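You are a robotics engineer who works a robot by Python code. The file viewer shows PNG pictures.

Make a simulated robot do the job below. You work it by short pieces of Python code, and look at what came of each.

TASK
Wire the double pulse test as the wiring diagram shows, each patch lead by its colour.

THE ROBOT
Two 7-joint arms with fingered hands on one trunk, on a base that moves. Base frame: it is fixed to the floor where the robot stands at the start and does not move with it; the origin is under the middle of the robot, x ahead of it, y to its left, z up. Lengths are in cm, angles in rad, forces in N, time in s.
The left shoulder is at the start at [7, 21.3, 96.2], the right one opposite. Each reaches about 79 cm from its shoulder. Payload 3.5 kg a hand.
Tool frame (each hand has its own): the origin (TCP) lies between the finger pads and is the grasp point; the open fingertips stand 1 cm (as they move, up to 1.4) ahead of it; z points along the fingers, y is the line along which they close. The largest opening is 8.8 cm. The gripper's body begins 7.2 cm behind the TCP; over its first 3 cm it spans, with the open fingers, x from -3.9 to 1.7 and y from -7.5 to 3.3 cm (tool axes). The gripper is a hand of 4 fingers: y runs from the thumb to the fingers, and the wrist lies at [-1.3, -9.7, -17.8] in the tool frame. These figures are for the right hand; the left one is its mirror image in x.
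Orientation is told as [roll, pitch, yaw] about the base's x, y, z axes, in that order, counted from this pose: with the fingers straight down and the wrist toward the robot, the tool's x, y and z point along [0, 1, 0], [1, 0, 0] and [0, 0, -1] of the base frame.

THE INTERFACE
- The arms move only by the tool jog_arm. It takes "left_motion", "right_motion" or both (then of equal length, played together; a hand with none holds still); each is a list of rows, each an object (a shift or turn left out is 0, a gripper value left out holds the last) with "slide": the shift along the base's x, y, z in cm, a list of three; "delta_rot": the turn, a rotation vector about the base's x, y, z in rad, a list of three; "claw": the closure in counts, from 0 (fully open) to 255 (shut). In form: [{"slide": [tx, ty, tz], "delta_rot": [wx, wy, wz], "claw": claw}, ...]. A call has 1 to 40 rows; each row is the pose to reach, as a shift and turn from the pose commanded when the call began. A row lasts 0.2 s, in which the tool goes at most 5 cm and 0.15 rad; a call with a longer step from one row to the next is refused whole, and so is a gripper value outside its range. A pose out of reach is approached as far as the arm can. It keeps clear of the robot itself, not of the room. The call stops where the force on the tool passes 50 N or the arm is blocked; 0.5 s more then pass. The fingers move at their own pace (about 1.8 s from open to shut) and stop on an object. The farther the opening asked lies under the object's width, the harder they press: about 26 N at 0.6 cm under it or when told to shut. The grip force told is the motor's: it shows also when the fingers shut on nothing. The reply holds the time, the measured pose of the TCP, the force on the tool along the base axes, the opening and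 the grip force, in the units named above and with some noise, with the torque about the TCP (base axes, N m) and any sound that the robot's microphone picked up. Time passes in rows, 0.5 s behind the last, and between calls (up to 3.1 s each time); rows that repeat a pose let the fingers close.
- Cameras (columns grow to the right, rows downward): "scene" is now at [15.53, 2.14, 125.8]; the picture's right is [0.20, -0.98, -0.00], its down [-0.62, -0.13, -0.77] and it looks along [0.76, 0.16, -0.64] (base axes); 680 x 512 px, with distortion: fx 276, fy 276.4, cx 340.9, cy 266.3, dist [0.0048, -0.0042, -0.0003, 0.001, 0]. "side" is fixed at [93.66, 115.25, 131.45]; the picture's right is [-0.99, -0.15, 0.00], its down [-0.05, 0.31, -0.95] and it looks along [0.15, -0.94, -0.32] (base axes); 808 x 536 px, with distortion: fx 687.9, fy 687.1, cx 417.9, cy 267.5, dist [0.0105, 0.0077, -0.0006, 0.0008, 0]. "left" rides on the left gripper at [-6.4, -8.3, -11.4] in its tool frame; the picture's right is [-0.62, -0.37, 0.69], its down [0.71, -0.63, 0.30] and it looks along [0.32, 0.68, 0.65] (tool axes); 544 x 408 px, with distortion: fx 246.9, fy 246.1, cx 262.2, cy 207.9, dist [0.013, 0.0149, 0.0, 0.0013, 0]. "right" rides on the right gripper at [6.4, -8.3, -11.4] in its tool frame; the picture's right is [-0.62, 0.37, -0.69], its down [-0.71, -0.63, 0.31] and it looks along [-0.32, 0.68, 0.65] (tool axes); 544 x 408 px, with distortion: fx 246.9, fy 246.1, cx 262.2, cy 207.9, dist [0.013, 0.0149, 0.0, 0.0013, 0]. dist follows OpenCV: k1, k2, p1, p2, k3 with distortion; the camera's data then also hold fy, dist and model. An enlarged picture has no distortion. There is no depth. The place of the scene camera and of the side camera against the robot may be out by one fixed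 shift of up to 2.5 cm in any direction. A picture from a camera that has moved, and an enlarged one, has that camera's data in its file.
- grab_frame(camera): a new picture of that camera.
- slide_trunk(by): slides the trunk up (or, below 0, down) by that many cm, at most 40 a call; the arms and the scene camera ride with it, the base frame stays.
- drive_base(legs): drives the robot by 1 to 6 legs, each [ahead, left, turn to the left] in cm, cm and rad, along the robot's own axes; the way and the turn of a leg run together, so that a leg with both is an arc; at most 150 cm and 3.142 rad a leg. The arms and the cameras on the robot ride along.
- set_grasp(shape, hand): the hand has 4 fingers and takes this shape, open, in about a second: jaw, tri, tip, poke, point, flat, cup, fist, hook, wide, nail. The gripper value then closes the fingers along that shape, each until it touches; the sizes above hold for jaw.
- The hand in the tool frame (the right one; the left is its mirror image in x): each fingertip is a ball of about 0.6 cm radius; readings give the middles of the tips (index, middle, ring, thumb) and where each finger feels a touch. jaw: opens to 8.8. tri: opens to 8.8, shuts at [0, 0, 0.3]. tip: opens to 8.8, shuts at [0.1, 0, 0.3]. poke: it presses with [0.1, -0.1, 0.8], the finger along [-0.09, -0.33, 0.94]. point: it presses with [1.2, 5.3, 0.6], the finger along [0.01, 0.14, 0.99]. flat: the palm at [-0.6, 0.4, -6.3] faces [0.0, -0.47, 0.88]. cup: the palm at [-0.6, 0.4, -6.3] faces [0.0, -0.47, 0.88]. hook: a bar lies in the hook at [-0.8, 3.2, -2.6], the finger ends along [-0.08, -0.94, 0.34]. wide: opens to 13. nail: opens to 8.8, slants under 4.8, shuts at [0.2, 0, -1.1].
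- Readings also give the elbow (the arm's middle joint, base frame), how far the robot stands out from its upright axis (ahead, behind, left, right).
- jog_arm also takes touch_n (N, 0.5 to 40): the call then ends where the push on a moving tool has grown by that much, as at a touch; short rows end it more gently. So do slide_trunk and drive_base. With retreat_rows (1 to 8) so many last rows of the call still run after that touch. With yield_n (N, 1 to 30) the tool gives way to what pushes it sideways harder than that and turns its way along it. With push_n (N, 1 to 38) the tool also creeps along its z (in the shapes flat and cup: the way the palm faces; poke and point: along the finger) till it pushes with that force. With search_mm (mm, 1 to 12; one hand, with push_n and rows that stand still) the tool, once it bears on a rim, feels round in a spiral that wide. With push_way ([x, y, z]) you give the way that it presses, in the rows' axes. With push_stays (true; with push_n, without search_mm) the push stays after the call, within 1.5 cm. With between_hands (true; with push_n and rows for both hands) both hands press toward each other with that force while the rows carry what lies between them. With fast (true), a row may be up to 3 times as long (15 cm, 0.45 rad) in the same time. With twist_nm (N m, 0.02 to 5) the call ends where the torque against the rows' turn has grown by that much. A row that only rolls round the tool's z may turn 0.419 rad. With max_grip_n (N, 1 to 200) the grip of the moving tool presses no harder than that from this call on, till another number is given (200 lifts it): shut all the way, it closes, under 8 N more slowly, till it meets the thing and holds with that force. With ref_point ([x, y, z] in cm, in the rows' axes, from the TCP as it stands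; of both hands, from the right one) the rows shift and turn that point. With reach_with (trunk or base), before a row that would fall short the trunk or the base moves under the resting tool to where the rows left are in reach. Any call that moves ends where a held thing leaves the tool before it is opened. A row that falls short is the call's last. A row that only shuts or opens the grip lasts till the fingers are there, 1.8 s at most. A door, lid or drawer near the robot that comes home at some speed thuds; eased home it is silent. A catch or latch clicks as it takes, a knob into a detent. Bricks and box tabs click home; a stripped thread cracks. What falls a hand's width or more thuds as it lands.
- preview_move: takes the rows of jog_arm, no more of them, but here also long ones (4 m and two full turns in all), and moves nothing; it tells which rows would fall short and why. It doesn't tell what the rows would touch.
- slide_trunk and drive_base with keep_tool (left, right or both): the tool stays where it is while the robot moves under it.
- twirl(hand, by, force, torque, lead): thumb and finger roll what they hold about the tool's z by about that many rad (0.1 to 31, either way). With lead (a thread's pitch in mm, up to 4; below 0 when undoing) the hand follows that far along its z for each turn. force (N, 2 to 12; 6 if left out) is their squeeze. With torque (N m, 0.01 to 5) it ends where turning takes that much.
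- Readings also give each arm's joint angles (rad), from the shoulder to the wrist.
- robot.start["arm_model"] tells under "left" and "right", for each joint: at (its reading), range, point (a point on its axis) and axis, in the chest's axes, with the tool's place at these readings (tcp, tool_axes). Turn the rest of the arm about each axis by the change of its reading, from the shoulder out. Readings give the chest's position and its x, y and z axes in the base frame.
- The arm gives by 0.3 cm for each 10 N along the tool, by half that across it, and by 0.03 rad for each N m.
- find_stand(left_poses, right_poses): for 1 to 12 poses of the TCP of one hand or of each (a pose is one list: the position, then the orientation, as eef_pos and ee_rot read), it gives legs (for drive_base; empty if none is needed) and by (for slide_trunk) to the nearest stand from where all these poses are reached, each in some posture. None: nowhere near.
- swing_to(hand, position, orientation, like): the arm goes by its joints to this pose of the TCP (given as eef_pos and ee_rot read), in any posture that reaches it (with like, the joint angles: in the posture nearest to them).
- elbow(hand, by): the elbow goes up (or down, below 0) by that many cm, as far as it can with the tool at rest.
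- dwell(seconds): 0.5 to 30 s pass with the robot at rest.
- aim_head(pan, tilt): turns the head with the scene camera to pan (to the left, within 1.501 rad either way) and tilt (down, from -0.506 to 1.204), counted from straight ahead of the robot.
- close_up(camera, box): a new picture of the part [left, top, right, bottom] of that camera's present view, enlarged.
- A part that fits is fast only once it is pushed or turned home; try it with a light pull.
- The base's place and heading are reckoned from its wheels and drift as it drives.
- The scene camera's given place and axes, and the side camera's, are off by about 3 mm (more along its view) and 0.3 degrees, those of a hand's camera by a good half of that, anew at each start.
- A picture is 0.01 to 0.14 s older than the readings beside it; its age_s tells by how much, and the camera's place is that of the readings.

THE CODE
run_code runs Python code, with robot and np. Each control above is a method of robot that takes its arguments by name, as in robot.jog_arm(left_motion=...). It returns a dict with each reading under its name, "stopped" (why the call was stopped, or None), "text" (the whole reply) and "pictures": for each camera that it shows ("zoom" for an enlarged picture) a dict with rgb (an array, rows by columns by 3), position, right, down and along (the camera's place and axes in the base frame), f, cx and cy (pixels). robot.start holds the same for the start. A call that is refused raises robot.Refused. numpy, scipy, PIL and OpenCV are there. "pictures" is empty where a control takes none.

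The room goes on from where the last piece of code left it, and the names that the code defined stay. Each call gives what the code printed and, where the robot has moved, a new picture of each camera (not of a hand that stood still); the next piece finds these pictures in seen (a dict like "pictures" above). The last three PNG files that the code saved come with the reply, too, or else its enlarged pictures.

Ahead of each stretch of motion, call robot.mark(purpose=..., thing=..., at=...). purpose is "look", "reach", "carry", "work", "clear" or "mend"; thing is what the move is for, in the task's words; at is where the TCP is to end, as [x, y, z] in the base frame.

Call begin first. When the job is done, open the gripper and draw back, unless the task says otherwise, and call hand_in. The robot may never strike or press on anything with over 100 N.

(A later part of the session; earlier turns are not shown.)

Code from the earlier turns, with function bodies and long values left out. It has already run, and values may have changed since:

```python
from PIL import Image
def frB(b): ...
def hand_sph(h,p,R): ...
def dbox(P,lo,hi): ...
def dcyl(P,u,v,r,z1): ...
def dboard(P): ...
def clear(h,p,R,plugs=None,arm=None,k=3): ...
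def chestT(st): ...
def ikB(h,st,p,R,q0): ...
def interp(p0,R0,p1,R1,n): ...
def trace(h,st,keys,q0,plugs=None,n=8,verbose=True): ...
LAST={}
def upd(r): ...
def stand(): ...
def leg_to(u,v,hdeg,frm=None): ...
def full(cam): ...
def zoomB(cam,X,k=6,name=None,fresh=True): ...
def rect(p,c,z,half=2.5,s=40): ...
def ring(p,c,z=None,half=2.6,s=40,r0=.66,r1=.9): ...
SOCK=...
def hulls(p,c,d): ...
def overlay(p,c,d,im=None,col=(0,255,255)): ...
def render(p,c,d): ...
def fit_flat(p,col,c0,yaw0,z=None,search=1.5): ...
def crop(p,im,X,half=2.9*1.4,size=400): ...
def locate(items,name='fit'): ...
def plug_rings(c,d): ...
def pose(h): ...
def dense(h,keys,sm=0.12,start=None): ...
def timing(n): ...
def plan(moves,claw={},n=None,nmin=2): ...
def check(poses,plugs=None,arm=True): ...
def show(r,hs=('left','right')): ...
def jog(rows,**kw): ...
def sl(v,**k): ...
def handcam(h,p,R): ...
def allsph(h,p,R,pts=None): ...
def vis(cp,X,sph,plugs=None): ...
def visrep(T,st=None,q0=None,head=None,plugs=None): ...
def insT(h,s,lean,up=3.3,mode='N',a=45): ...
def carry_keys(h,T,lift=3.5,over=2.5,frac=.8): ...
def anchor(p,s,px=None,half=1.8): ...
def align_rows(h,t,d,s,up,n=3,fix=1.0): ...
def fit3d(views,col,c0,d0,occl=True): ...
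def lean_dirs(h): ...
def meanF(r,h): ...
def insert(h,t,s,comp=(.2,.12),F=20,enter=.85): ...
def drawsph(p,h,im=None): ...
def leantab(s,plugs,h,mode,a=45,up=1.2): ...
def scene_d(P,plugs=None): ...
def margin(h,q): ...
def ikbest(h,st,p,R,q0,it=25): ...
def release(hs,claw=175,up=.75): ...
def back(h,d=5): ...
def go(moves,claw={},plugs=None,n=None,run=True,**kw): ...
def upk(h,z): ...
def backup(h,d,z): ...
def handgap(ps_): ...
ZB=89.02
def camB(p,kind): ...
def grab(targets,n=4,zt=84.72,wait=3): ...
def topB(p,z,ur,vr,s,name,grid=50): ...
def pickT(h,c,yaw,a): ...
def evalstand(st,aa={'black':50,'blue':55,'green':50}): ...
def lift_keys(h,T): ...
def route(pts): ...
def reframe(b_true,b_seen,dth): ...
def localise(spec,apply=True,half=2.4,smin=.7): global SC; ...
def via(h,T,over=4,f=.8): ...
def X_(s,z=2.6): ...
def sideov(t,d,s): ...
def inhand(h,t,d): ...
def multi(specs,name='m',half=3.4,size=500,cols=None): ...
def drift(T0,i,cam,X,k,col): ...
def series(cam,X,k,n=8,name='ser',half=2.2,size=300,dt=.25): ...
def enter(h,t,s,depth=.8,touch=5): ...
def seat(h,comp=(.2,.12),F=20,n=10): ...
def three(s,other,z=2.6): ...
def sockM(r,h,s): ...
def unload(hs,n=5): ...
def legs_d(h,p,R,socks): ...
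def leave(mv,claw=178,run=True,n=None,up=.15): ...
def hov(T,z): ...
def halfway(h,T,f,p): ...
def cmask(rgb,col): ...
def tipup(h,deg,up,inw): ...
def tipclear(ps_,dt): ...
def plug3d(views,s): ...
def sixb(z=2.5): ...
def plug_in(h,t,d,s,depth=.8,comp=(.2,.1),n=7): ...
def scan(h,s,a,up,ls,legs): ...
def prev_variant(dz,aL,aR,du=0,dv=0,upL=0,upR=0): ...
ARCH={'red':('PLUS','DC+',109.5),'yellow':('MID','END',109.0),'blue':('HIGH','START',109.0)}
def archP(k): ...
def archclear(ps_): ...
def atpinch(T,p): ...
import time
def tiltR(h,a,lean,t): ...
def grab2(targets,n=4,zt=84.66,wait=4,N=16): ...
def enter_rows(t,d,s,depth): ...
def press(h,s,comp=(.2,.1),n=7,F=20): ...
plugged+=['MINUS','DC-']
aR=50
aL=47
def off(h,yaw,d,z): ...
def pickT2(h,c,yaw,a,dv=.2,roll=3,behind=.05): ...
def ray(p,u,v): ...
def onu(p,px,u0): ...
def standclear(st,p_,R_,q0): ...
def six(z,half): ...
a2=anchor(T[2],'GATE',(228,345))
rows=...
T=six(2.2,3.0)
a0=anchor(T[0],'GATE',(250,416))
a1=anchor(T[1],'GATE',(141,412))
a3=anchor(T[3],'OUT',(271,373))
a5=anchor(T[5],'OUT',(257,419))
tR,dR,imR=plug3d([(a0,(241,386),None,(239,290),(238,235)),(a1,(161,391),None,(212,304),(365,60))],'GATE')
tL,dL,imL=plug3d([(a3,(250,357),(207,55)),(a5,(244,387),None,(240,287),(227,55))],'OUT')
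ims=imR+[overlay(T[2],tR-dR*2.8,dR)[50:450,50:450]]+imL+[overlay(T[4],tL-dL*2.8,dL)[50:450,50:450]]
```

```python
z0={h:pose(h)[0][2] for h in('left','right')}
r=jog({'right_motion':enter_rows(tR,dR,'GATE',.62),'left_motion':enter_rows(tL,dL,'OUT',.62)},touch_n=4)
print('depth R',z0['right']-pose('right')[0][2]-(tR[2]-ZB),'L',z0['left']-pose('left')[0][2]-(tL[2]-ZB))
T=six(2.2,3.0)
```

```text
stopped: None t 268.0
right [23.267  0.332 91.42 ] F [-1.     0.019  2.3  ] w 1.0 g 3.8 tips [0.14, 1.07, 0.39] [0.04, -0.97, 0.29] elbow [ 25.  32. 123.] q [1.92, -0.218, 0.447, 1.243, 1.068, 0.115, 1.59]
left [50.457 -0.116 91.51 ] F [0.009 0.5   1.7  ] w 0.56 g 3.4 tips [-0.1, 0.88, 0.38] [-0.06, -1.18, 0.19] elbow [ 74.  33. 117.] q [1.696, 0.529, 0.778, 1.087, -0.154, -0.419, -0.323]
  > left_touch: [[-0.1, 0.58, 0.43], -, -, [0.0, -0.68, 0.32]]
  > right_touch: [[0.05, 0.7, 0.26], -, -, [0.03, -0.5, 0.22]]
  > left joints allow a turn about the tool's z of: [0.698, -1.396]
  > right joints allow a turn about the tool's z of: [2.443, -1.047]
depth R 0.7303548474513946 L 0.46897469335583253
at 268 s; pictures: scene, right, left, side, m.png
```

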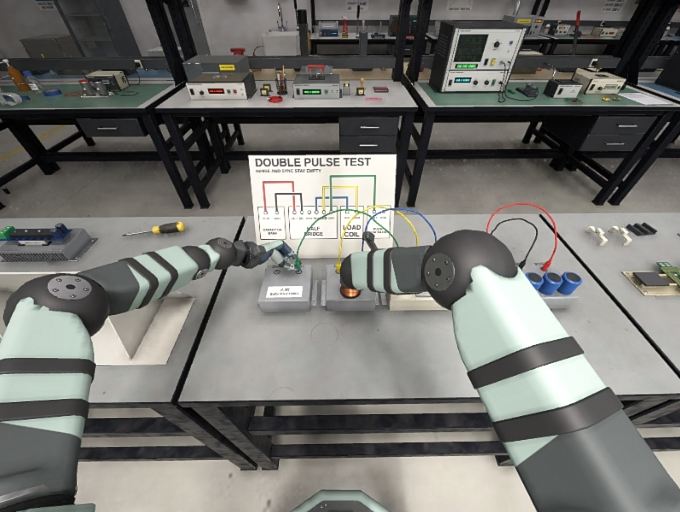

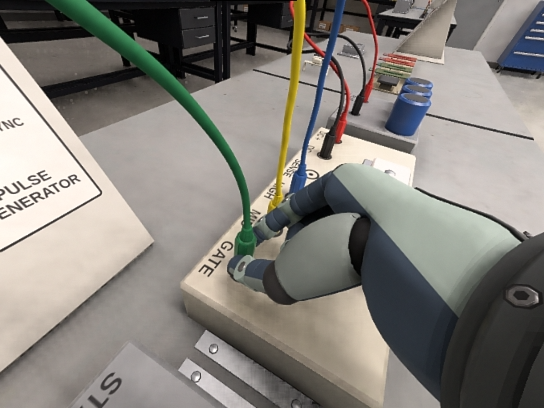

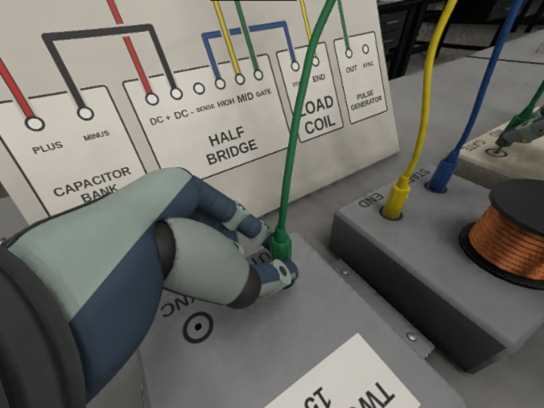

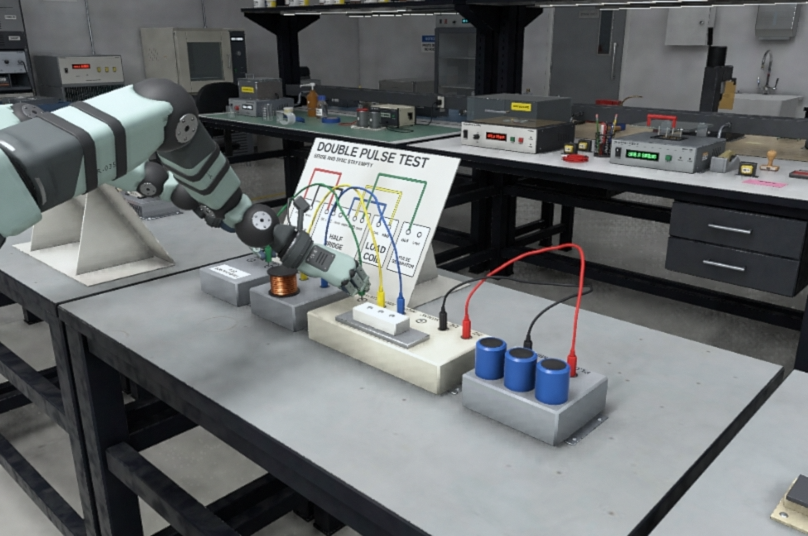

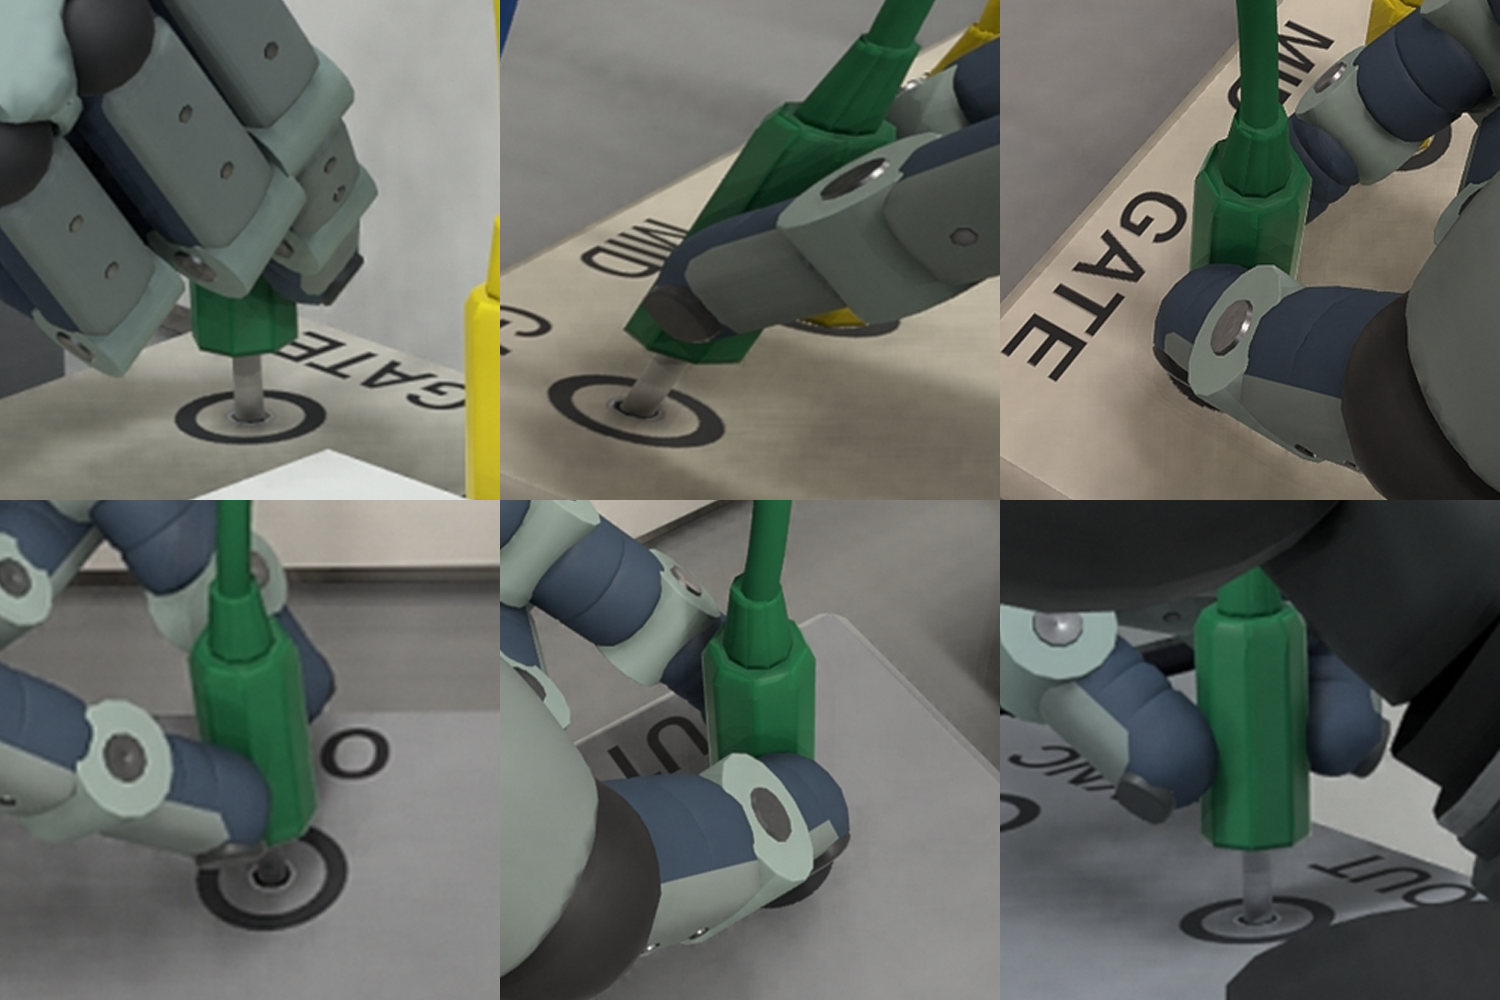

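```python
r=jog({h+'_motion':[sl([0,0,0],claw=255) for _ in range(3)] for h in('left','right')},max_grip_n=22)
okL=okR=False
if min(r['left_grip_force'],r['right_grip_force'])>17:
    robot.mark(purpose='work',thing='green plug into OUT',at=[float(x) for x in frB([SOCK['OUT'],0,ZB+1.5])])
    okL=press('left','OUT',comp=(.15,.08))
    if okL:
        robot.mark(purpose='work',thing='green plug into GATE',at=[float(x) for x in frB([SOCK['GATE'],0,ZB+1.6])])
        okR=press('right','GATE',comp=(.15,.08))
print(okL,okR)
T=six(2.2,3.0)
```

```text
stopped: None t 269.5
left [50.435 -0.255 91.47 ] F [0.492 1.711 2.4  ] w 0.34 g 22.0 tips [-0.15, 0.66, 0.4] [0.02, -1.07, 0.26] elbow [ 73.  33. 117.] q [1.695, 0.527, 0.778, 1.084, -0.152, -0.422, -0.323]
right [23.276  0.302 91.45 ] F [ 0.527 -0.73   0.3  ] w 0.95 g 10.7 tips [0.08, 1.03, 0.36] [-0.01, -0.9, 0.24] elbow [ 25.  32. 123.] q [1.918, -0.218, 0.447, 1.241, 1.068, 0.113, 1.588]
  > left_mean force: [0.24, 0.24, 2.17]
  > left_touch: [[-0.15, 0.56, 0.32], -, -, [0.1, -0.78, 0.24]]
  > right_mean force: [0.7, -0.08, 1.31]
  > right_touch: [[0.08, 0.66, 0.27], -, -, [0.01, -0.58, 0.17]]
  > left joints allow a turn about the tool's z of: [0.698, -1.396]
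  > right joints allow a turn about the tool's z of: [2.443, -1.047]
False False
at 269 s; pictures: scene, side, m.png
```

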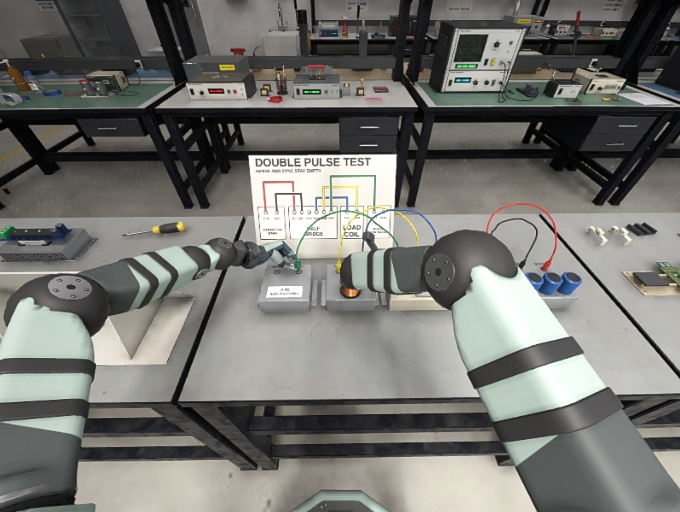

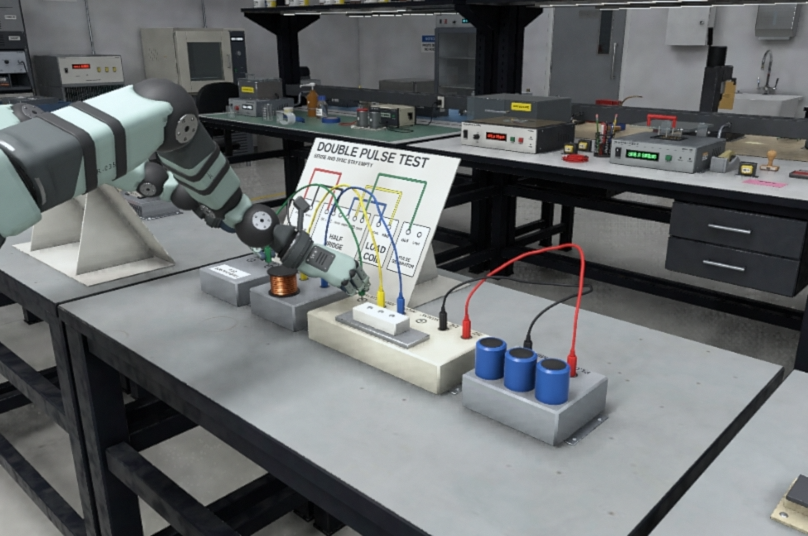

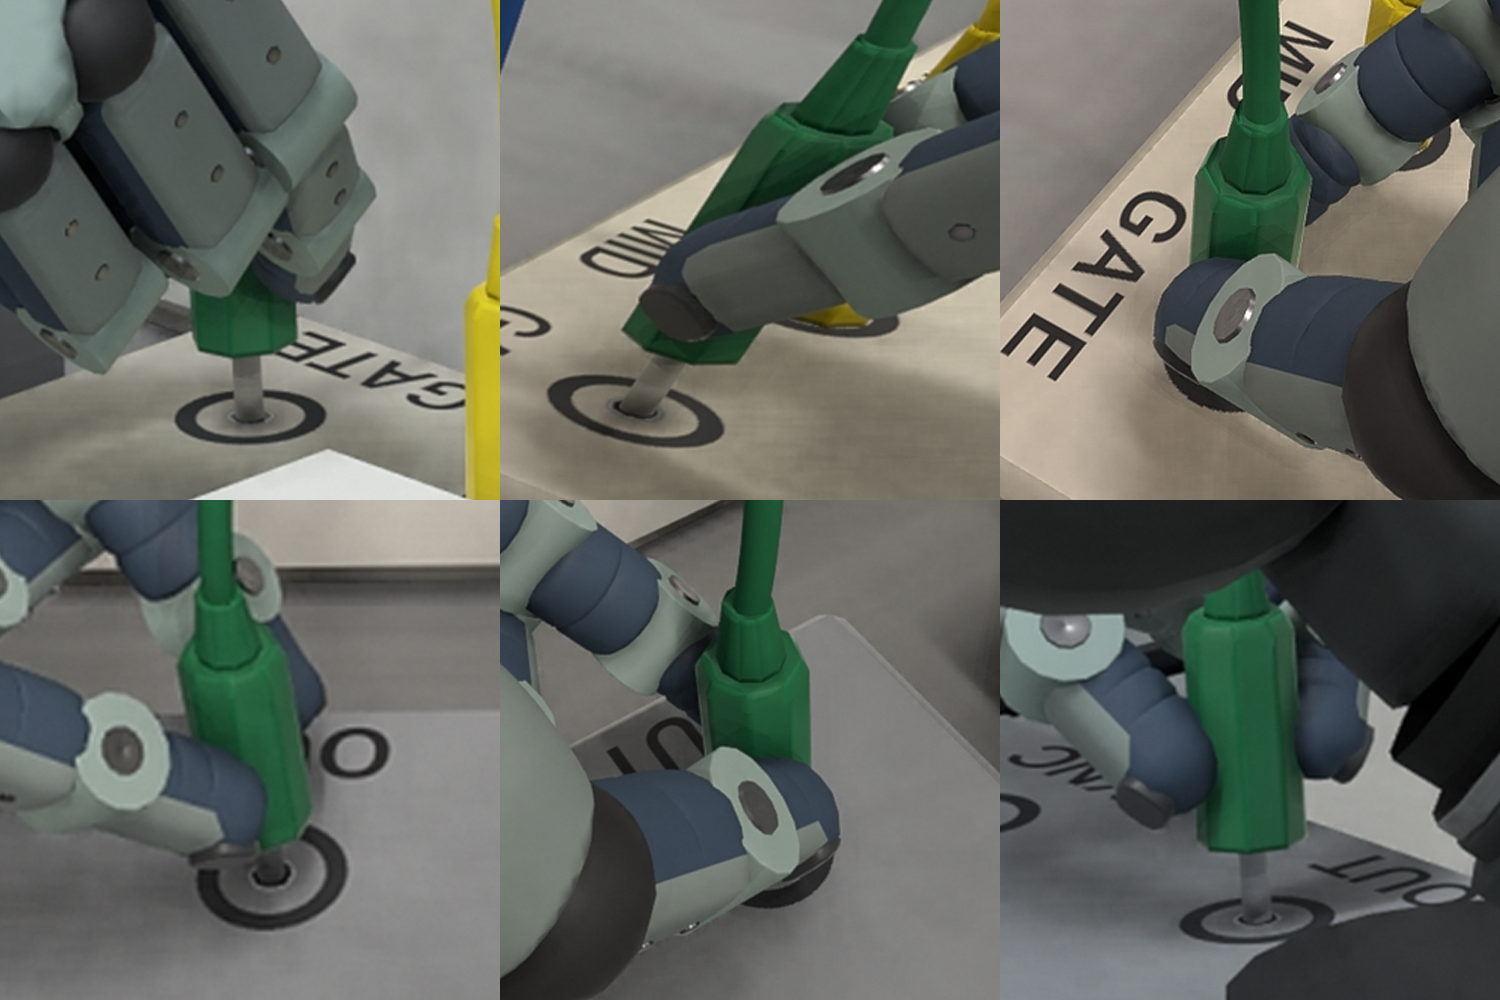

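```python
robot.mark(purpose='work',thing='green plug into OUT',at=[float(x) for x in frB([SOCK['OUT'],0,ZB+1.5])])
okL=press('left','OUT',comp=(.06,.03))
print('right grip',LAST['right_grip_force'])
if okL:
    robot.mark(purpose='work',thing='green plug into GATE',at=[float(x) for x in frB([SOCK['GATE'],0,ZB+1.6])])
    if LAST['right_grip_force']<17: r=jog({'right_motion':[sl([0,0,0],claw=255) for _ in range(2)]},max_grip_n=200)
    if LAST['right_grip_force']>=17: okR=press('right','GATE',comp=(.15,.08))
print(okL,okR)
T=six(2.2,3.0)
```

```text
stopped: None t 271.3
left [50.581 -0.322 90.13 ] F [ 1.884  2.345 16.4  ] w 0.34 g 21.7 tips [-0.15, 0.66, 0.4] [-0.26, -1.11, 0.18] elbow [ 73.  32. 115.] q [1.641, 0.513, 0.789, 1.03, -0.19, -0.429, -0.328]
  > left_mean force: [1.71, 1.09, 13.24]
  > left_touch: [[-0.22, 0.36, 0.33], -, -, [-0.07, -0.74, 0.31]]
  > right_mean force: [-0.18, 0.17, -0.15]
  > right_touch: [[0.07, 0.81, 0.34], -, -, [0.06, -0.52, 0.16]]
  > left joints allow a turn about the tool's z of: [0.524, -1.396]
  > heard: snap
F [ 0.749  1.884 13.24 ] tau [0.046 0.021 0.04 ] r [ 0.211 -0.322  1.56 ] M at pin [-0.026  0.005  0.046]
stopped: None t 272.3
left [50.521 -0.255 90.32 ] F [-1.026  0.739  3.1  ] w 0.28 g 21.8 tips [-0.15, 0.66, 0.4] [0.05, -1.1, 0.22] elbow [ 73.  32. 116.] q [1.663, 0.52, 0.78, 1.059, -0.175, -0.424, -0.326]
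  > left_mean force: [0.89, 1.35, 7.58]
  > left_touch: [[-0.09, 0.37, 0.32], -, -, [0.08, -0.86, 0.32]]
  > right_mean force: [0.02, 0.11, 0.83]
  > right_touch: [[0.09, 0.68, 0.34], -, -, [0.04, -0.49, 0.21]]
  > left joints allow a turn about the tool's z of: [0.524, -1.396]
right grip 10.1
stopped: None t 272.9
right [23.302  0.369 91.53 ] F [-0.027  0.721  0.5  ] w 1.02 g 11.5 tips [0.08, 1.03, 0.36] [-0.01, -0.9, 0.24] elbow [ 25.  32. 123.] q [1.918, -0.218, 0.447, 1.241, 1.068, 0.113, 1.588]
  > left_mean force: [-0.42, 1.36, 2.94]
  > left_touch: [[-0.07, 0.36, 0.35], -, -, [0.12, -0.77, 0.31]]
  > right_mean force: [0.12, 0.06, 0.89]
  > right_touch: [[0.03, 0.67, 0.32], -, -, [-0.01, -0.45, 0.18]]
  > right joints allow a turn about the tool's z of: [2.443, -1.047]
True False
at 273 s; pictures: scene, left, side, m.png
```

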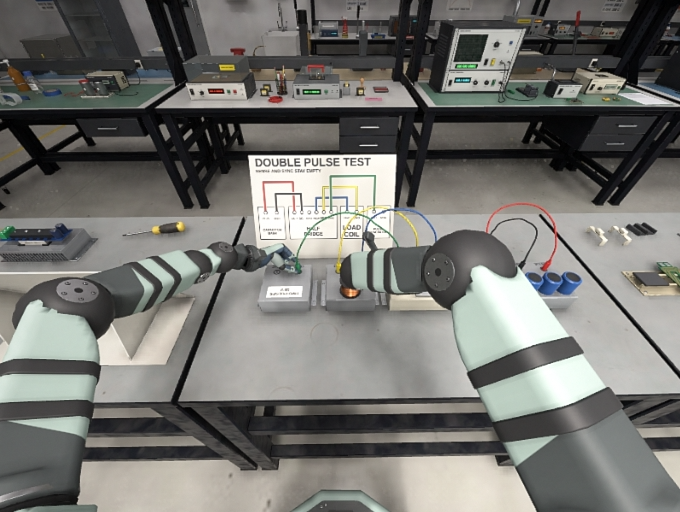

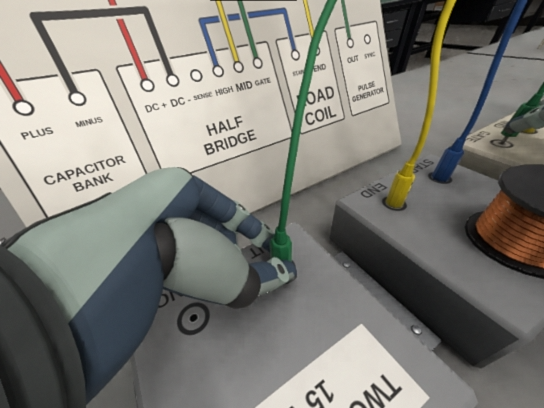

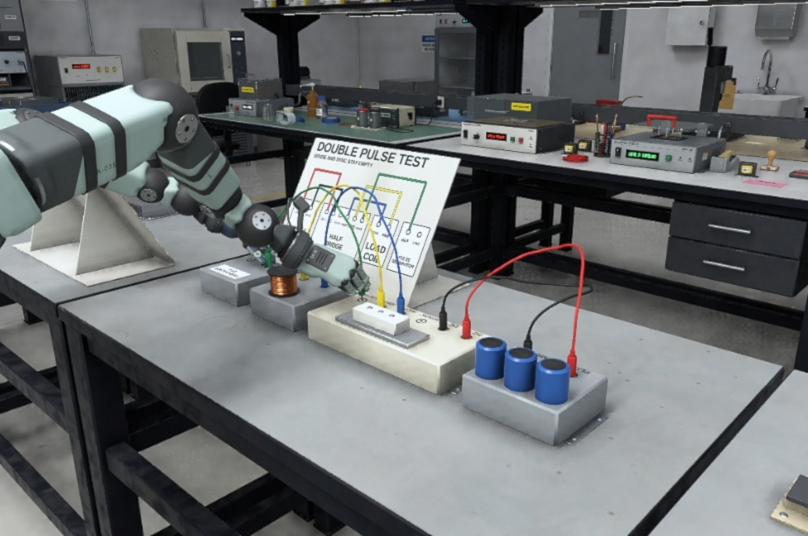

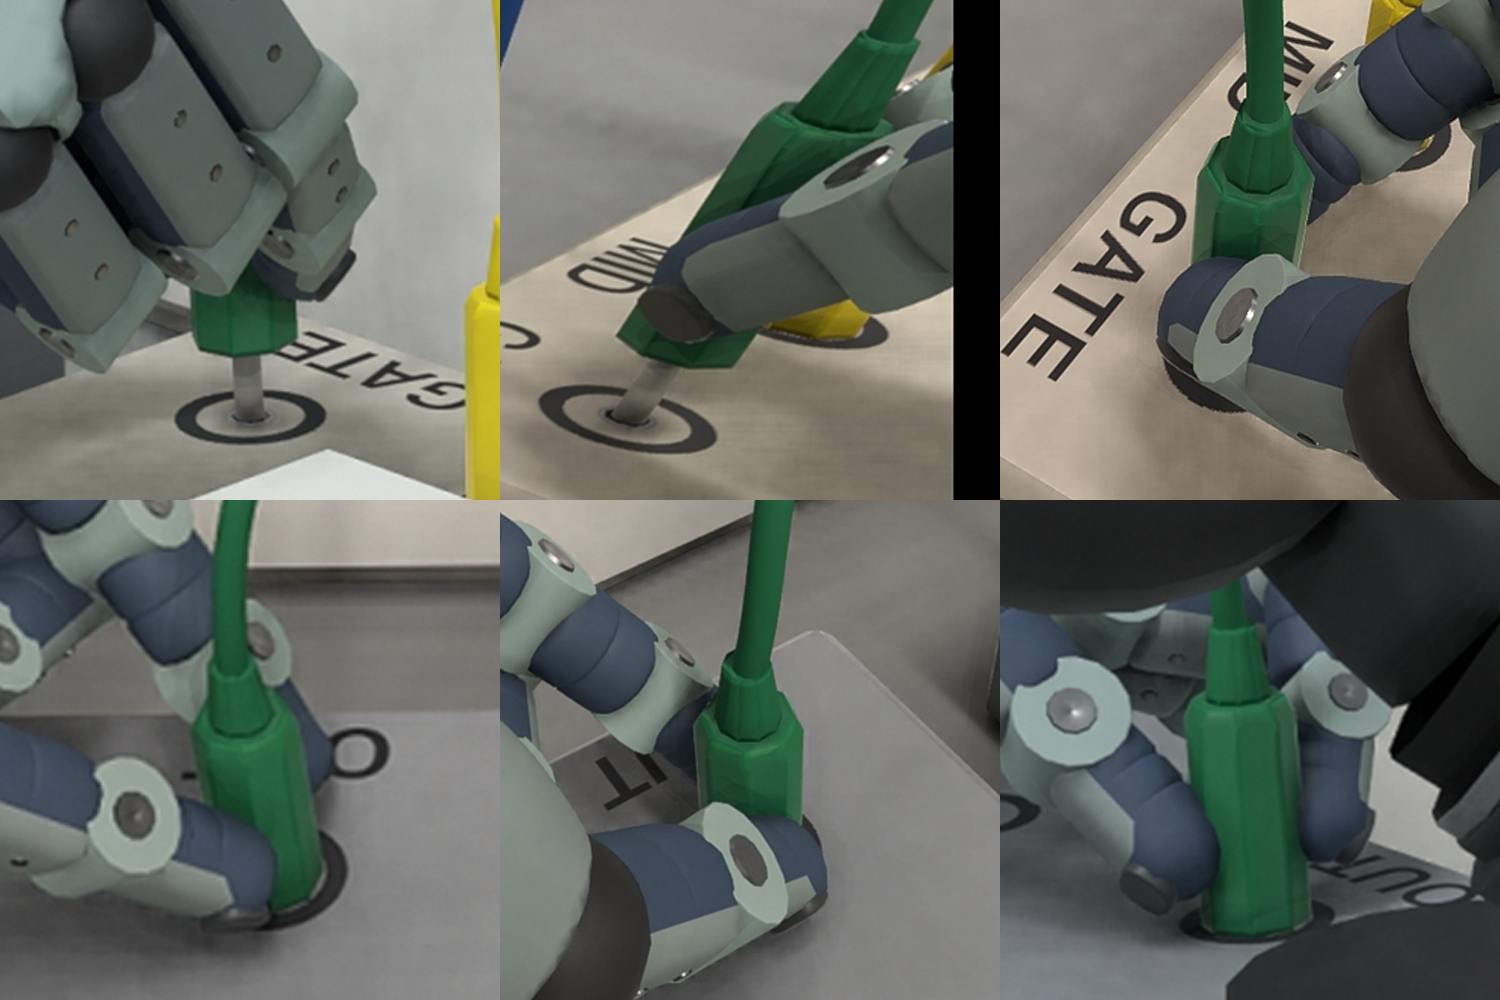

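```python
l,th=lean_dirs('right');c=l*.12+th*.05
rows=[sl(c*min(1,(k+1)/4)+[0,0,-z]) for k,z in enumerate((.25,.5,.75,1.0,1.2,1.32))]
r=jog({'right_motion':rows},touch_n=19);sockM(r,'right','GATE');okR='snap' in r['text']
if okR: unload(['right'],n=4)
print(okR)
T=six(2.2,3.0)
```

```text
stopped: None t 274.5
right [23.279  0.316 90.85 ] F [ 0.117 -0.162 11.7  ] w 0.86 g 26.3 tips [0.08, 1.03, 0.36] [0.11, -0.79, 0.18] elbow [ 25.  32. 122.] q [1.89, -0.225, 0.436, 1.22, 1.068, 0.129, 1.599]
  > left_touch: [[-0.02, 0.38, 0.31], -, -, [0.11, -0.76, 0.33]]
  > right_touch: [[0.14, 0.83, 0.31], -, -, [0.22, -0.41, 0.24]]
  > right joints allow a turn about the tool's z of: [2.443, -1.047]
F [ 0.117 -0.162 11.7  ] tau [-0.05   0.087  0.01 ] r [0.139 0.316 2.28 ] M at pin [-0.01   0.073  0.009]
False
at 275 s; pictures: scene, right, side, m.png
```

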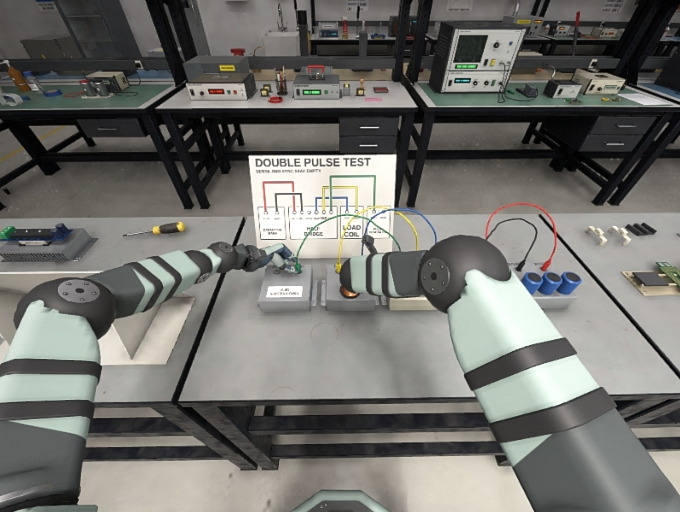

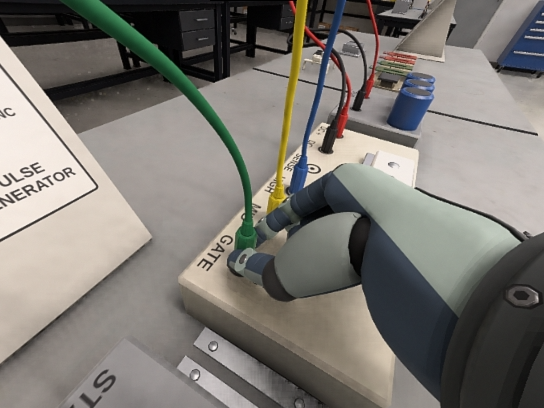

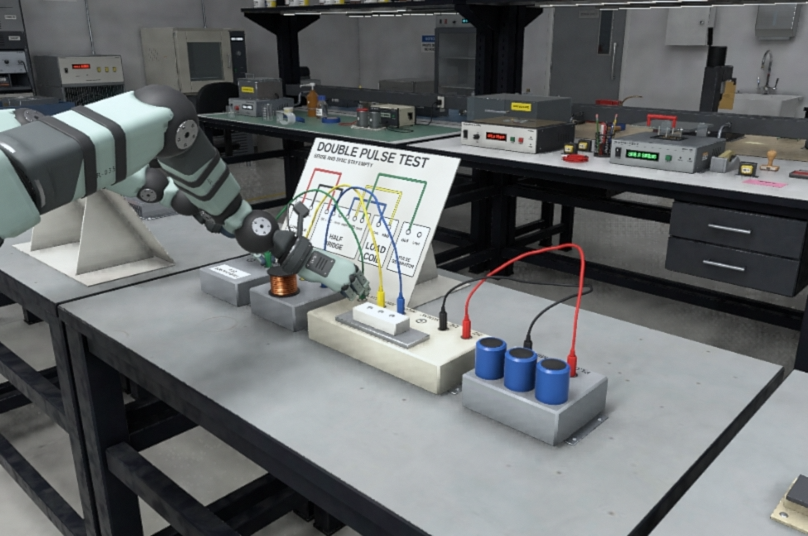

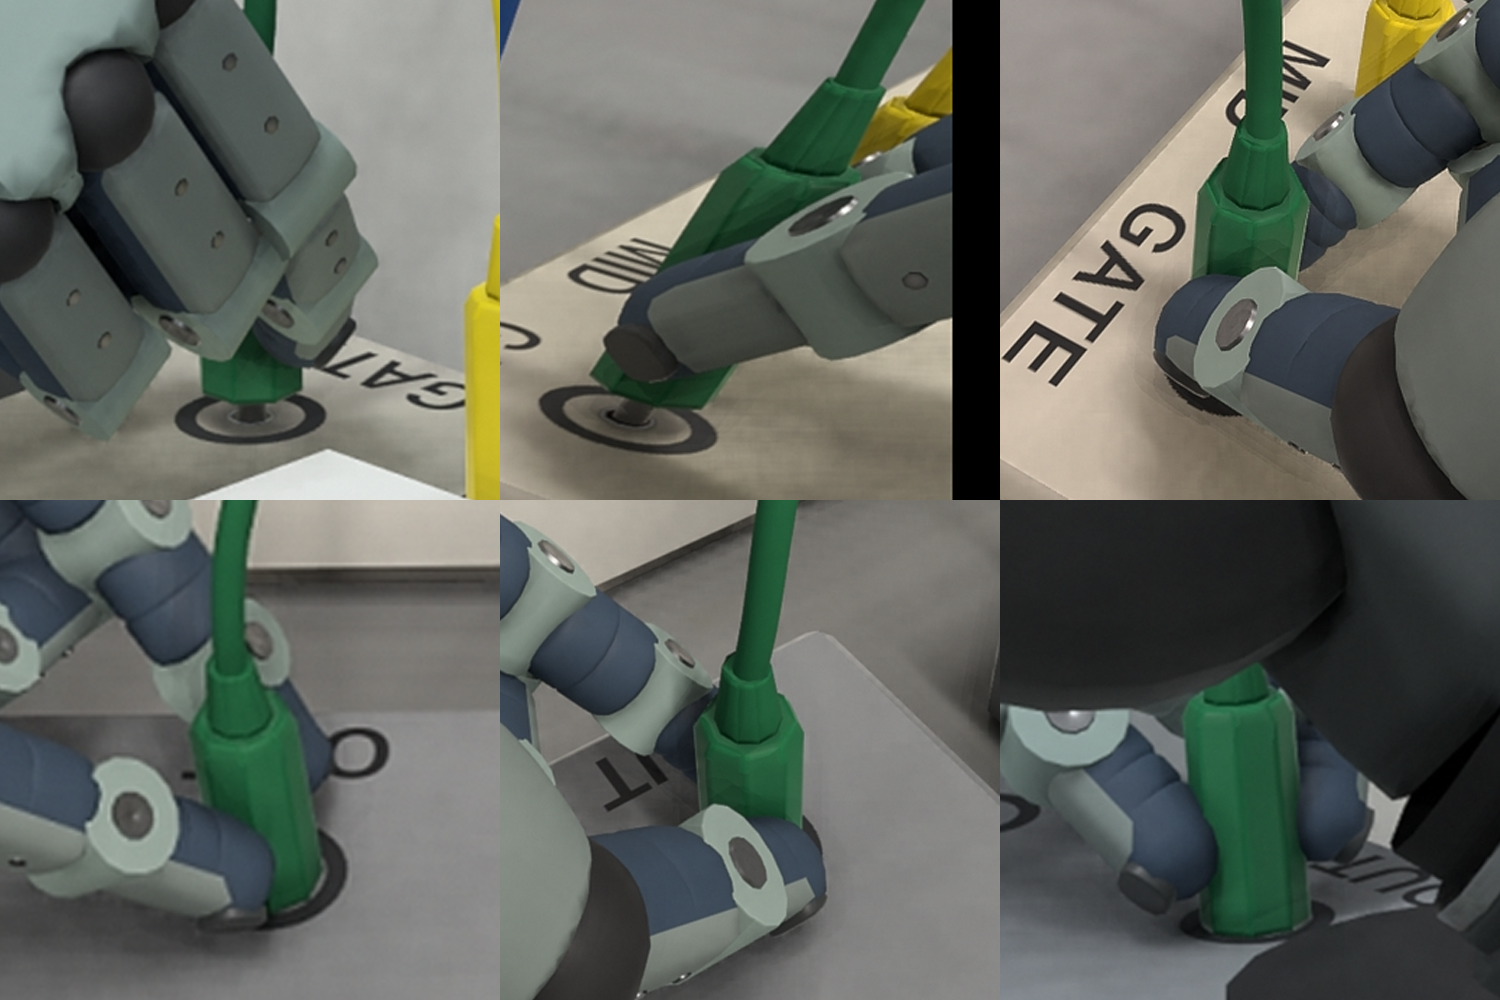

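```python
okR=press('right','GATE',comp=(.06,.04),n=5,F=20);print(okR)
T=six(2.2,3.0)
```

```text
stopped: None t 275.8
right [23.227  0.217 90.29 ] F [ 1.396 -0.226 17.5  ] w 0.88 g 25.6 tips [0.08, 1.03, 0.36] [0.11, -0.79, 0.18] elbow [ 25.  32. 121.] q [1.869, -0.23, 0.429, 1.204, 1.068, 0.14, 1.606]
  > left_touch: [[-0.07, 0.54, 0.33], -, -, [0.1, -0.68, 0.21]]
  > right_touch: [[0.1, 0.71, 0.3], -, -, [0.1, -0.54, 0.15]]
  > right joints allow a turn about the tool's z of: [2.443, -1.047]
  > heard: snap
F [ 1.396 -0.226 17.5  ] tau [-0.057  0.045 -0.02 ] r [0.087 0.217 1.72 ] M at pin [-0.015  0.054 -0.023]
stopped: None t 277.0
right [23.301  0.319 90.42 ] F [-1.141 -2.179  2.7  ] w 0.86 g 26.2 tips [0.08, 1.03, 0.36] [-0.03, -0.8, 0.14] elbow [ 25.  32. 122.] q [1.885, -0.227, 0.436, 1.218, 1.07, 0.127, 1.6]
  > left_mean force: [-0.76, 2.14, 3.6]
  > left_touch: [[-0.17, 0.35, 0.39], -, -, [0.15, -0.79, 0.31]]
  > right_mean force: [-1.88, -1.66, 6.51]
  > right_touch: [[0.1, 0.63, 0.25], -, -, [0.1, -0.5, 0.16]]
  > right joints allow a turn about the tool's z of: [2.269, -1.047]
True
at 277 s; pictures: scene, right, side, m.png
```

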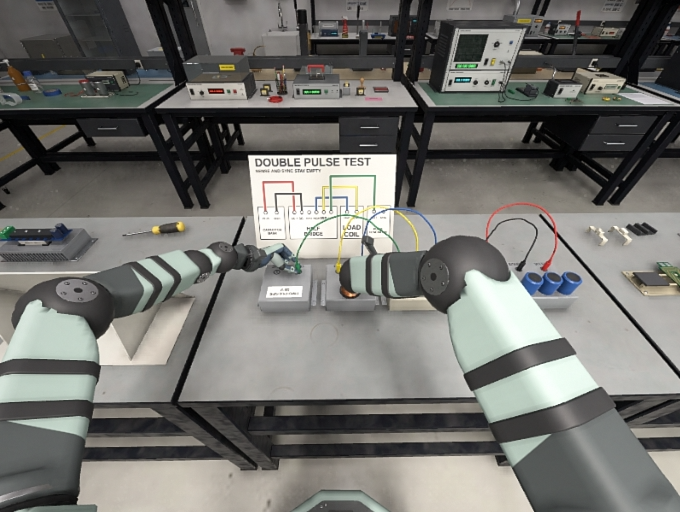

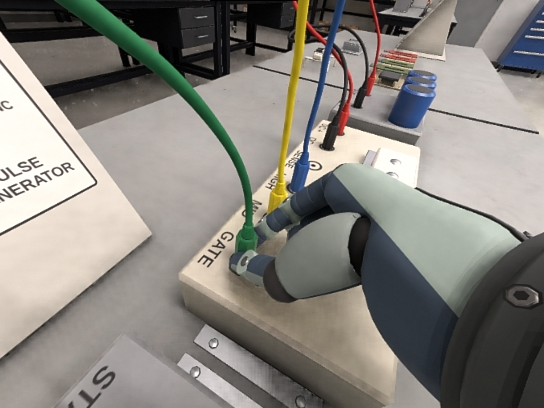

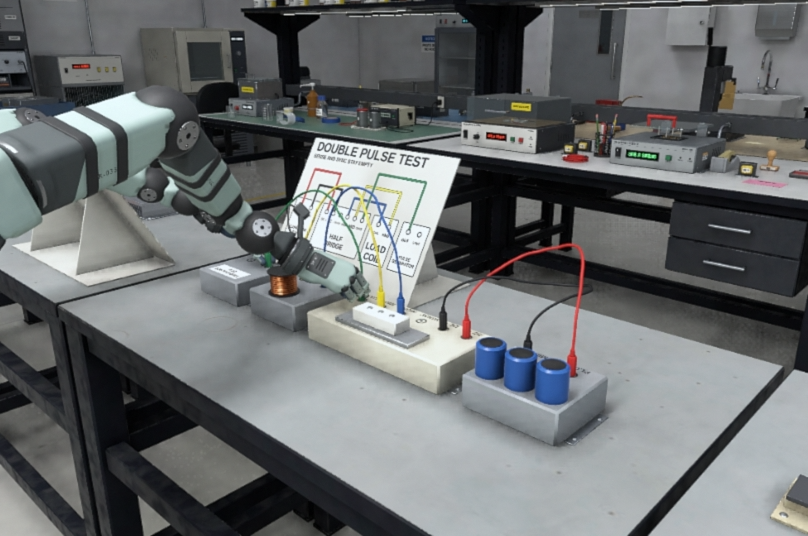

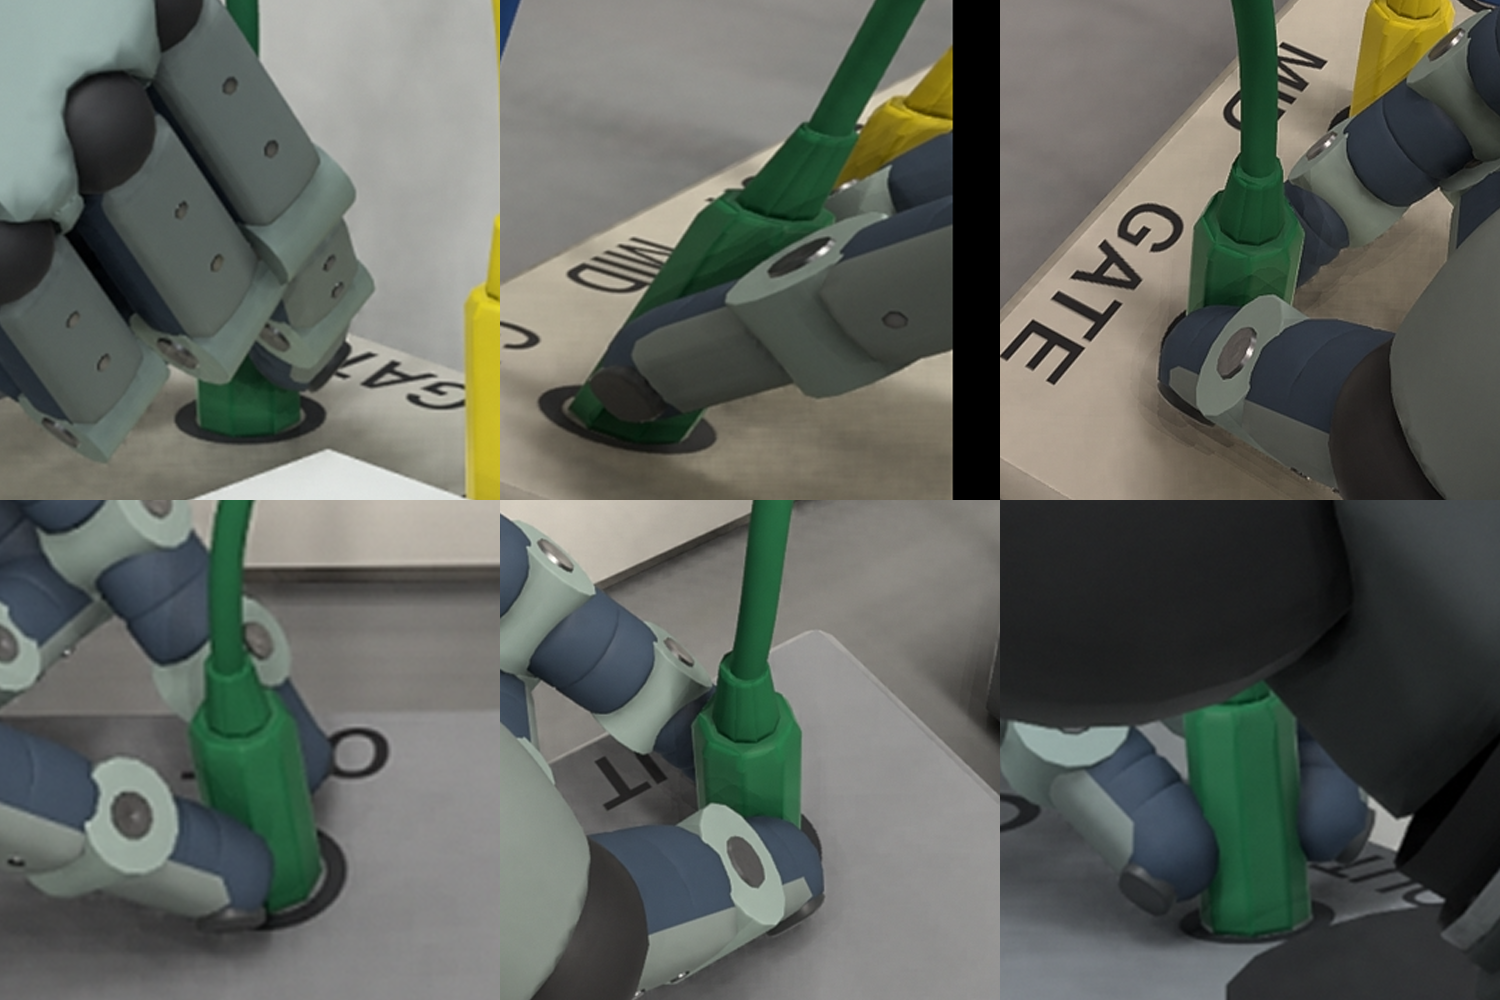

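```python
plugged+=['GATE','OUT'];ARCH['green']=('GATE','OUT',106.0)
FR=(np.array([13,21,101.]),tiltR('right',aR,135,10));FL=(np.array([48,20,101.]),tiltR('left',aL,15,15))
mv={'right':[off('right',92,2.6,2.8),halfway('right',FR,.1,(22.5,9,97.5)),FR],
    'left':[off('left',5,2.4,2.6),halfway('left',FL,.3,(52.5,8,97)),FL]}
rows,ps_=plan(mv,n=14);archclear(ps_)
q=np.array(LAST['left_joint angles']);o_=[]
for p_,R_ in ps_['left']: o=standclear(stand(),p_,R_,q);q=o[-1];o_.append(o[1])
print(o_)
for i in range(6): print(i,ps_['right'][i][0].round(1),clear('right',*ps_['right'][i],k=2),legs_d('right',*ps_['right'][i],['GATE','MID']),'|',ps_['left'][i][0].round(1),clear('left',*ps_['left'][i],k=1),legs_d('left',*ps_['left'][i],['OUT']))
leave(mv,claw=186,run=False,n=14)
```

```text
right arches {'red': (19.5, 'mid', 0), 'yellow': (2.2, 'idx', 0), 'blue': (3.8, 'cam', 0), 'green': (1.6, 'idx', 0)}
left arches {'red': (50.5, 'idx', 0), 'yellow': (11.4, 'idx', 0), 'blue': (17.4, 'idx', 0), 'green': (1.8, 'idx', 0)}
[4.4, 3.5, 2.9, 3.1, 3.9, 5.0, 6.6, 8.9, 11.5, 14.3, 17.3, 20.4, 22.6, 23.7]
0 [23.3  1.  91.2] [(0.9, 'idx', 'plugGATE'), (1.4, 'ring', 'module')] {'GATE': (1.3, 'idx'), 'MID': (2.2, 'idx')} | [51.1 -0.2 91. ] [(1.0, 'idx', 'plugOUT')] {'OUT': (1.4, 'idx')}
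1 [23.2  2.5 92.7] [(2.3, 'idx', 'plugGATE'), (2.8, 'ring', 'module')] {'GATE': (2.4, 'idx'), 'MID': (3.0, 'idx')} | [52.2  0.  92.2] [(1.8, 'idx', 'plugOUT')] {'OUT': (1.9, 'idx')}
2 [23.   4.6 94.4] [(3.9, 'ring', 'module'), (4.5, 'idx', 'plugGATE')] {'GATE': (4.3, 'idx'), 'MID': (4.5, 'idx')} | [52.8  1.1 93.4] [(2.0, 'idx', 'plugOUT')] {'OUT': (1.9, 'idx')}
3 [22.8  6.7 95.9] [(5.1, 'ring', 'module'), (6.6, 'ring', 'hb')] {'GATE': (6.4, 'idx'), 'MID': (6.4, 'idx')} | [52.8  2.9 94.4] [(2.5, 'idx', 'plugOUT')] {'OUT': (1.9, 'idx')}
4 [22.4  8.8 97.2] [(6.7, 'idx', 'module'), (8.2, 'ring', 'hb')] {'GATE': (8.4, 'idx'), 'MID': (8.2, 'idx')} | [52.7  4.8 95.4] [(3.9, 'idx', 'plugOUT')] {'OUT': (2.9, 'idx')}
5 [21.4 10.4 97.9] [(7.1, 'idx', 'module'), (9.1, 'idx', 'hb')] {'GATE': (10.1, 'idx'), 'MID': (9.5, 'idx')} | [52.6  6.7 96.3] [(5.7, 'idx', 'plugOUT')] {'OUT': (4.4, 'idx')}
right 14 rows; ik ok [(0.9, 'idx', 'plugGATE', 0), (1.4, 'ring', 'module', 0), (1.8, 'idx', 'plugMID', 0), (1.8, 'ring', 'hb', 0)] q [2.77 0.69 0.3  2.44 0.74 0.47 0.69] elbow [ -0.  49. 136.]
left 14 rows; ik ok [(1.0, 'idx', 'plugOUT', 0), (1.4, 'ring', 'pg', 0), (6.4, 'ring', 'table', 0), (8.5, 'idx', 'coilbox', 0)] q [2.48 0.51 0.74 2.34 0.68 0.4  0.51] elbow [ 73.  41. 135.]
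hand gap 20.3
['every row is in reach']
at 277 s; pictures: scene, side
```

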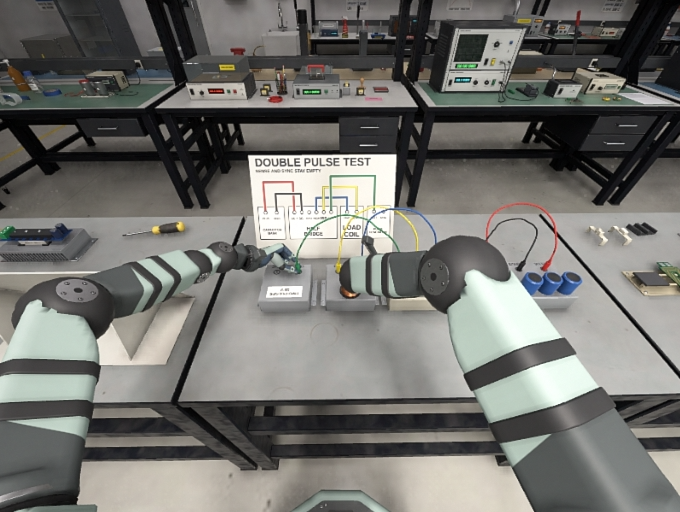

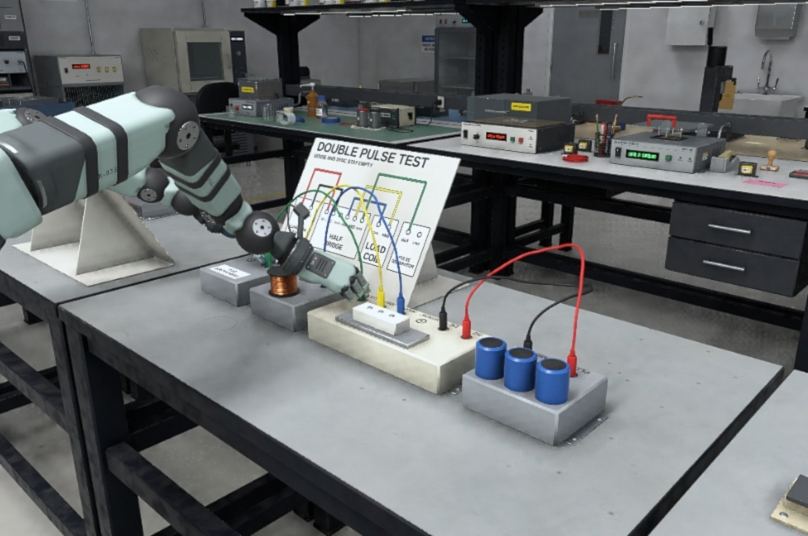

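```python
FR=(np.array([13,21,99.]),tiltR('right',aR,135,10));FL=(np.array([48,20,99.]),tiltR('left',aL,15,15))
k1=off('left',8,2.3,2.6)
mv={'right':[off('right',92,2.6,2.8),halfway('right',FR,.1,(22.5,9,97)),FR],
    'left':[halfway('left',FL,.25,k1[0]),halfway('left',FL,.6,(52.3,8,96.5)),FL]}
rows,ps_=plan(mv,n=15);check(ps_);archclear(ps_)
q=np.array(LAST['left_joint angles']);o_=[]
for p_,R_ in ps_['left']: o=standclear(stand(),p_,R_,q);q=o[-1];o_.append(o[1])
print(o_)
for k in rows:
    for i,x in enumerate(rows[k]):
        x['slide'][2]+=.15
        if i>=6: x['claw']=0
    rows[k]=[sl([0,0,.15],claw=186) for _ in range(3)]+rows[k]
t=robot.preview_move(**rows)['text'].split('\n');print(t[0])
if t[0].startswith('every row') and min(o_)>3:
    robot.mark(purpose='clear',thing='green patch lead, plugged into GATE and OUT',at=[float(x) for x in frB(FR[0])])
    r=jog(rows)
```

```text
right 15 rows; ik ok [(0.9, 'idx', 'plugGATE', 0), (1.3, 'ring', 'module', 0), (1.8, 'idx', 'plugMID', 0), (1.8, 'ring', 'hb', 0)] q [2.7  0.68 0.28 2.44 0.69 0.54 0.68] elbow [  0.  48. 136.]
left 15 rows; ik ok [(0.9, 'idx', 'plugOUT', 0), (1.3, 'ring', 'pg', 0), (6.3, 'ring', 'table', 0), (8.3, 'idx', 'coilbox', 0)] q [2.41 0.51 0.74 2.34 0.68 0.47 0.49] elbow [ 73.  40. 134.]
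right arches {'red': (19.5, 'mid', 0), 'yellow': (2.2, 'idx', 0), 'blue': (3.8, 'cam', 0), 'green': (1.6, 'idx', 0)}
left arches {'red': (50.3, 'idx', 0), 'yellow': (11.3, 'idx', 0), 'blue': (17.3, 'idx', 0), 'green': (1.8, 'idx', 1)}
[4.6, 4.2, 4.2, 4.7, 5.7, 6.8, 8.3, 9.9, 11.7, 13.6, 15.6, 17.7, 20.0, 21.5, 22.3]
every row is in reach
stopped: None t 282.0
right [13.066 21.259 99.07 ] F [ 0.149  0.477 -0.6  ] w 8.2 g 0.0 tips [-0.06, 4.98, 0.15] [-0.04, -4.98, 0.15] elbow [  0.  48. 136.] q [2.709, 0.668, 0.278, 2.45, 0.696, 0.541, 0.696]
left [47.911 19.995 99.21 ] F [ 0.604  0.189 -1.1  ] w 8.15 g 0.1 tips [-0.03, 4.91, 0.09] [0.05, -5.05, 0.08] elbow [ 73.  40. 135.] q [2.436, 0.518, 0.726, 2.353, 0.668, 0.466, 0.483]
  > left joints allow a turn about the tool's z of: [4.014, -3.491]
  > right joints allow a turn about the tool's z of: [3.142, -0.175]
at 282 s; pictures: scene, right, left, side
```

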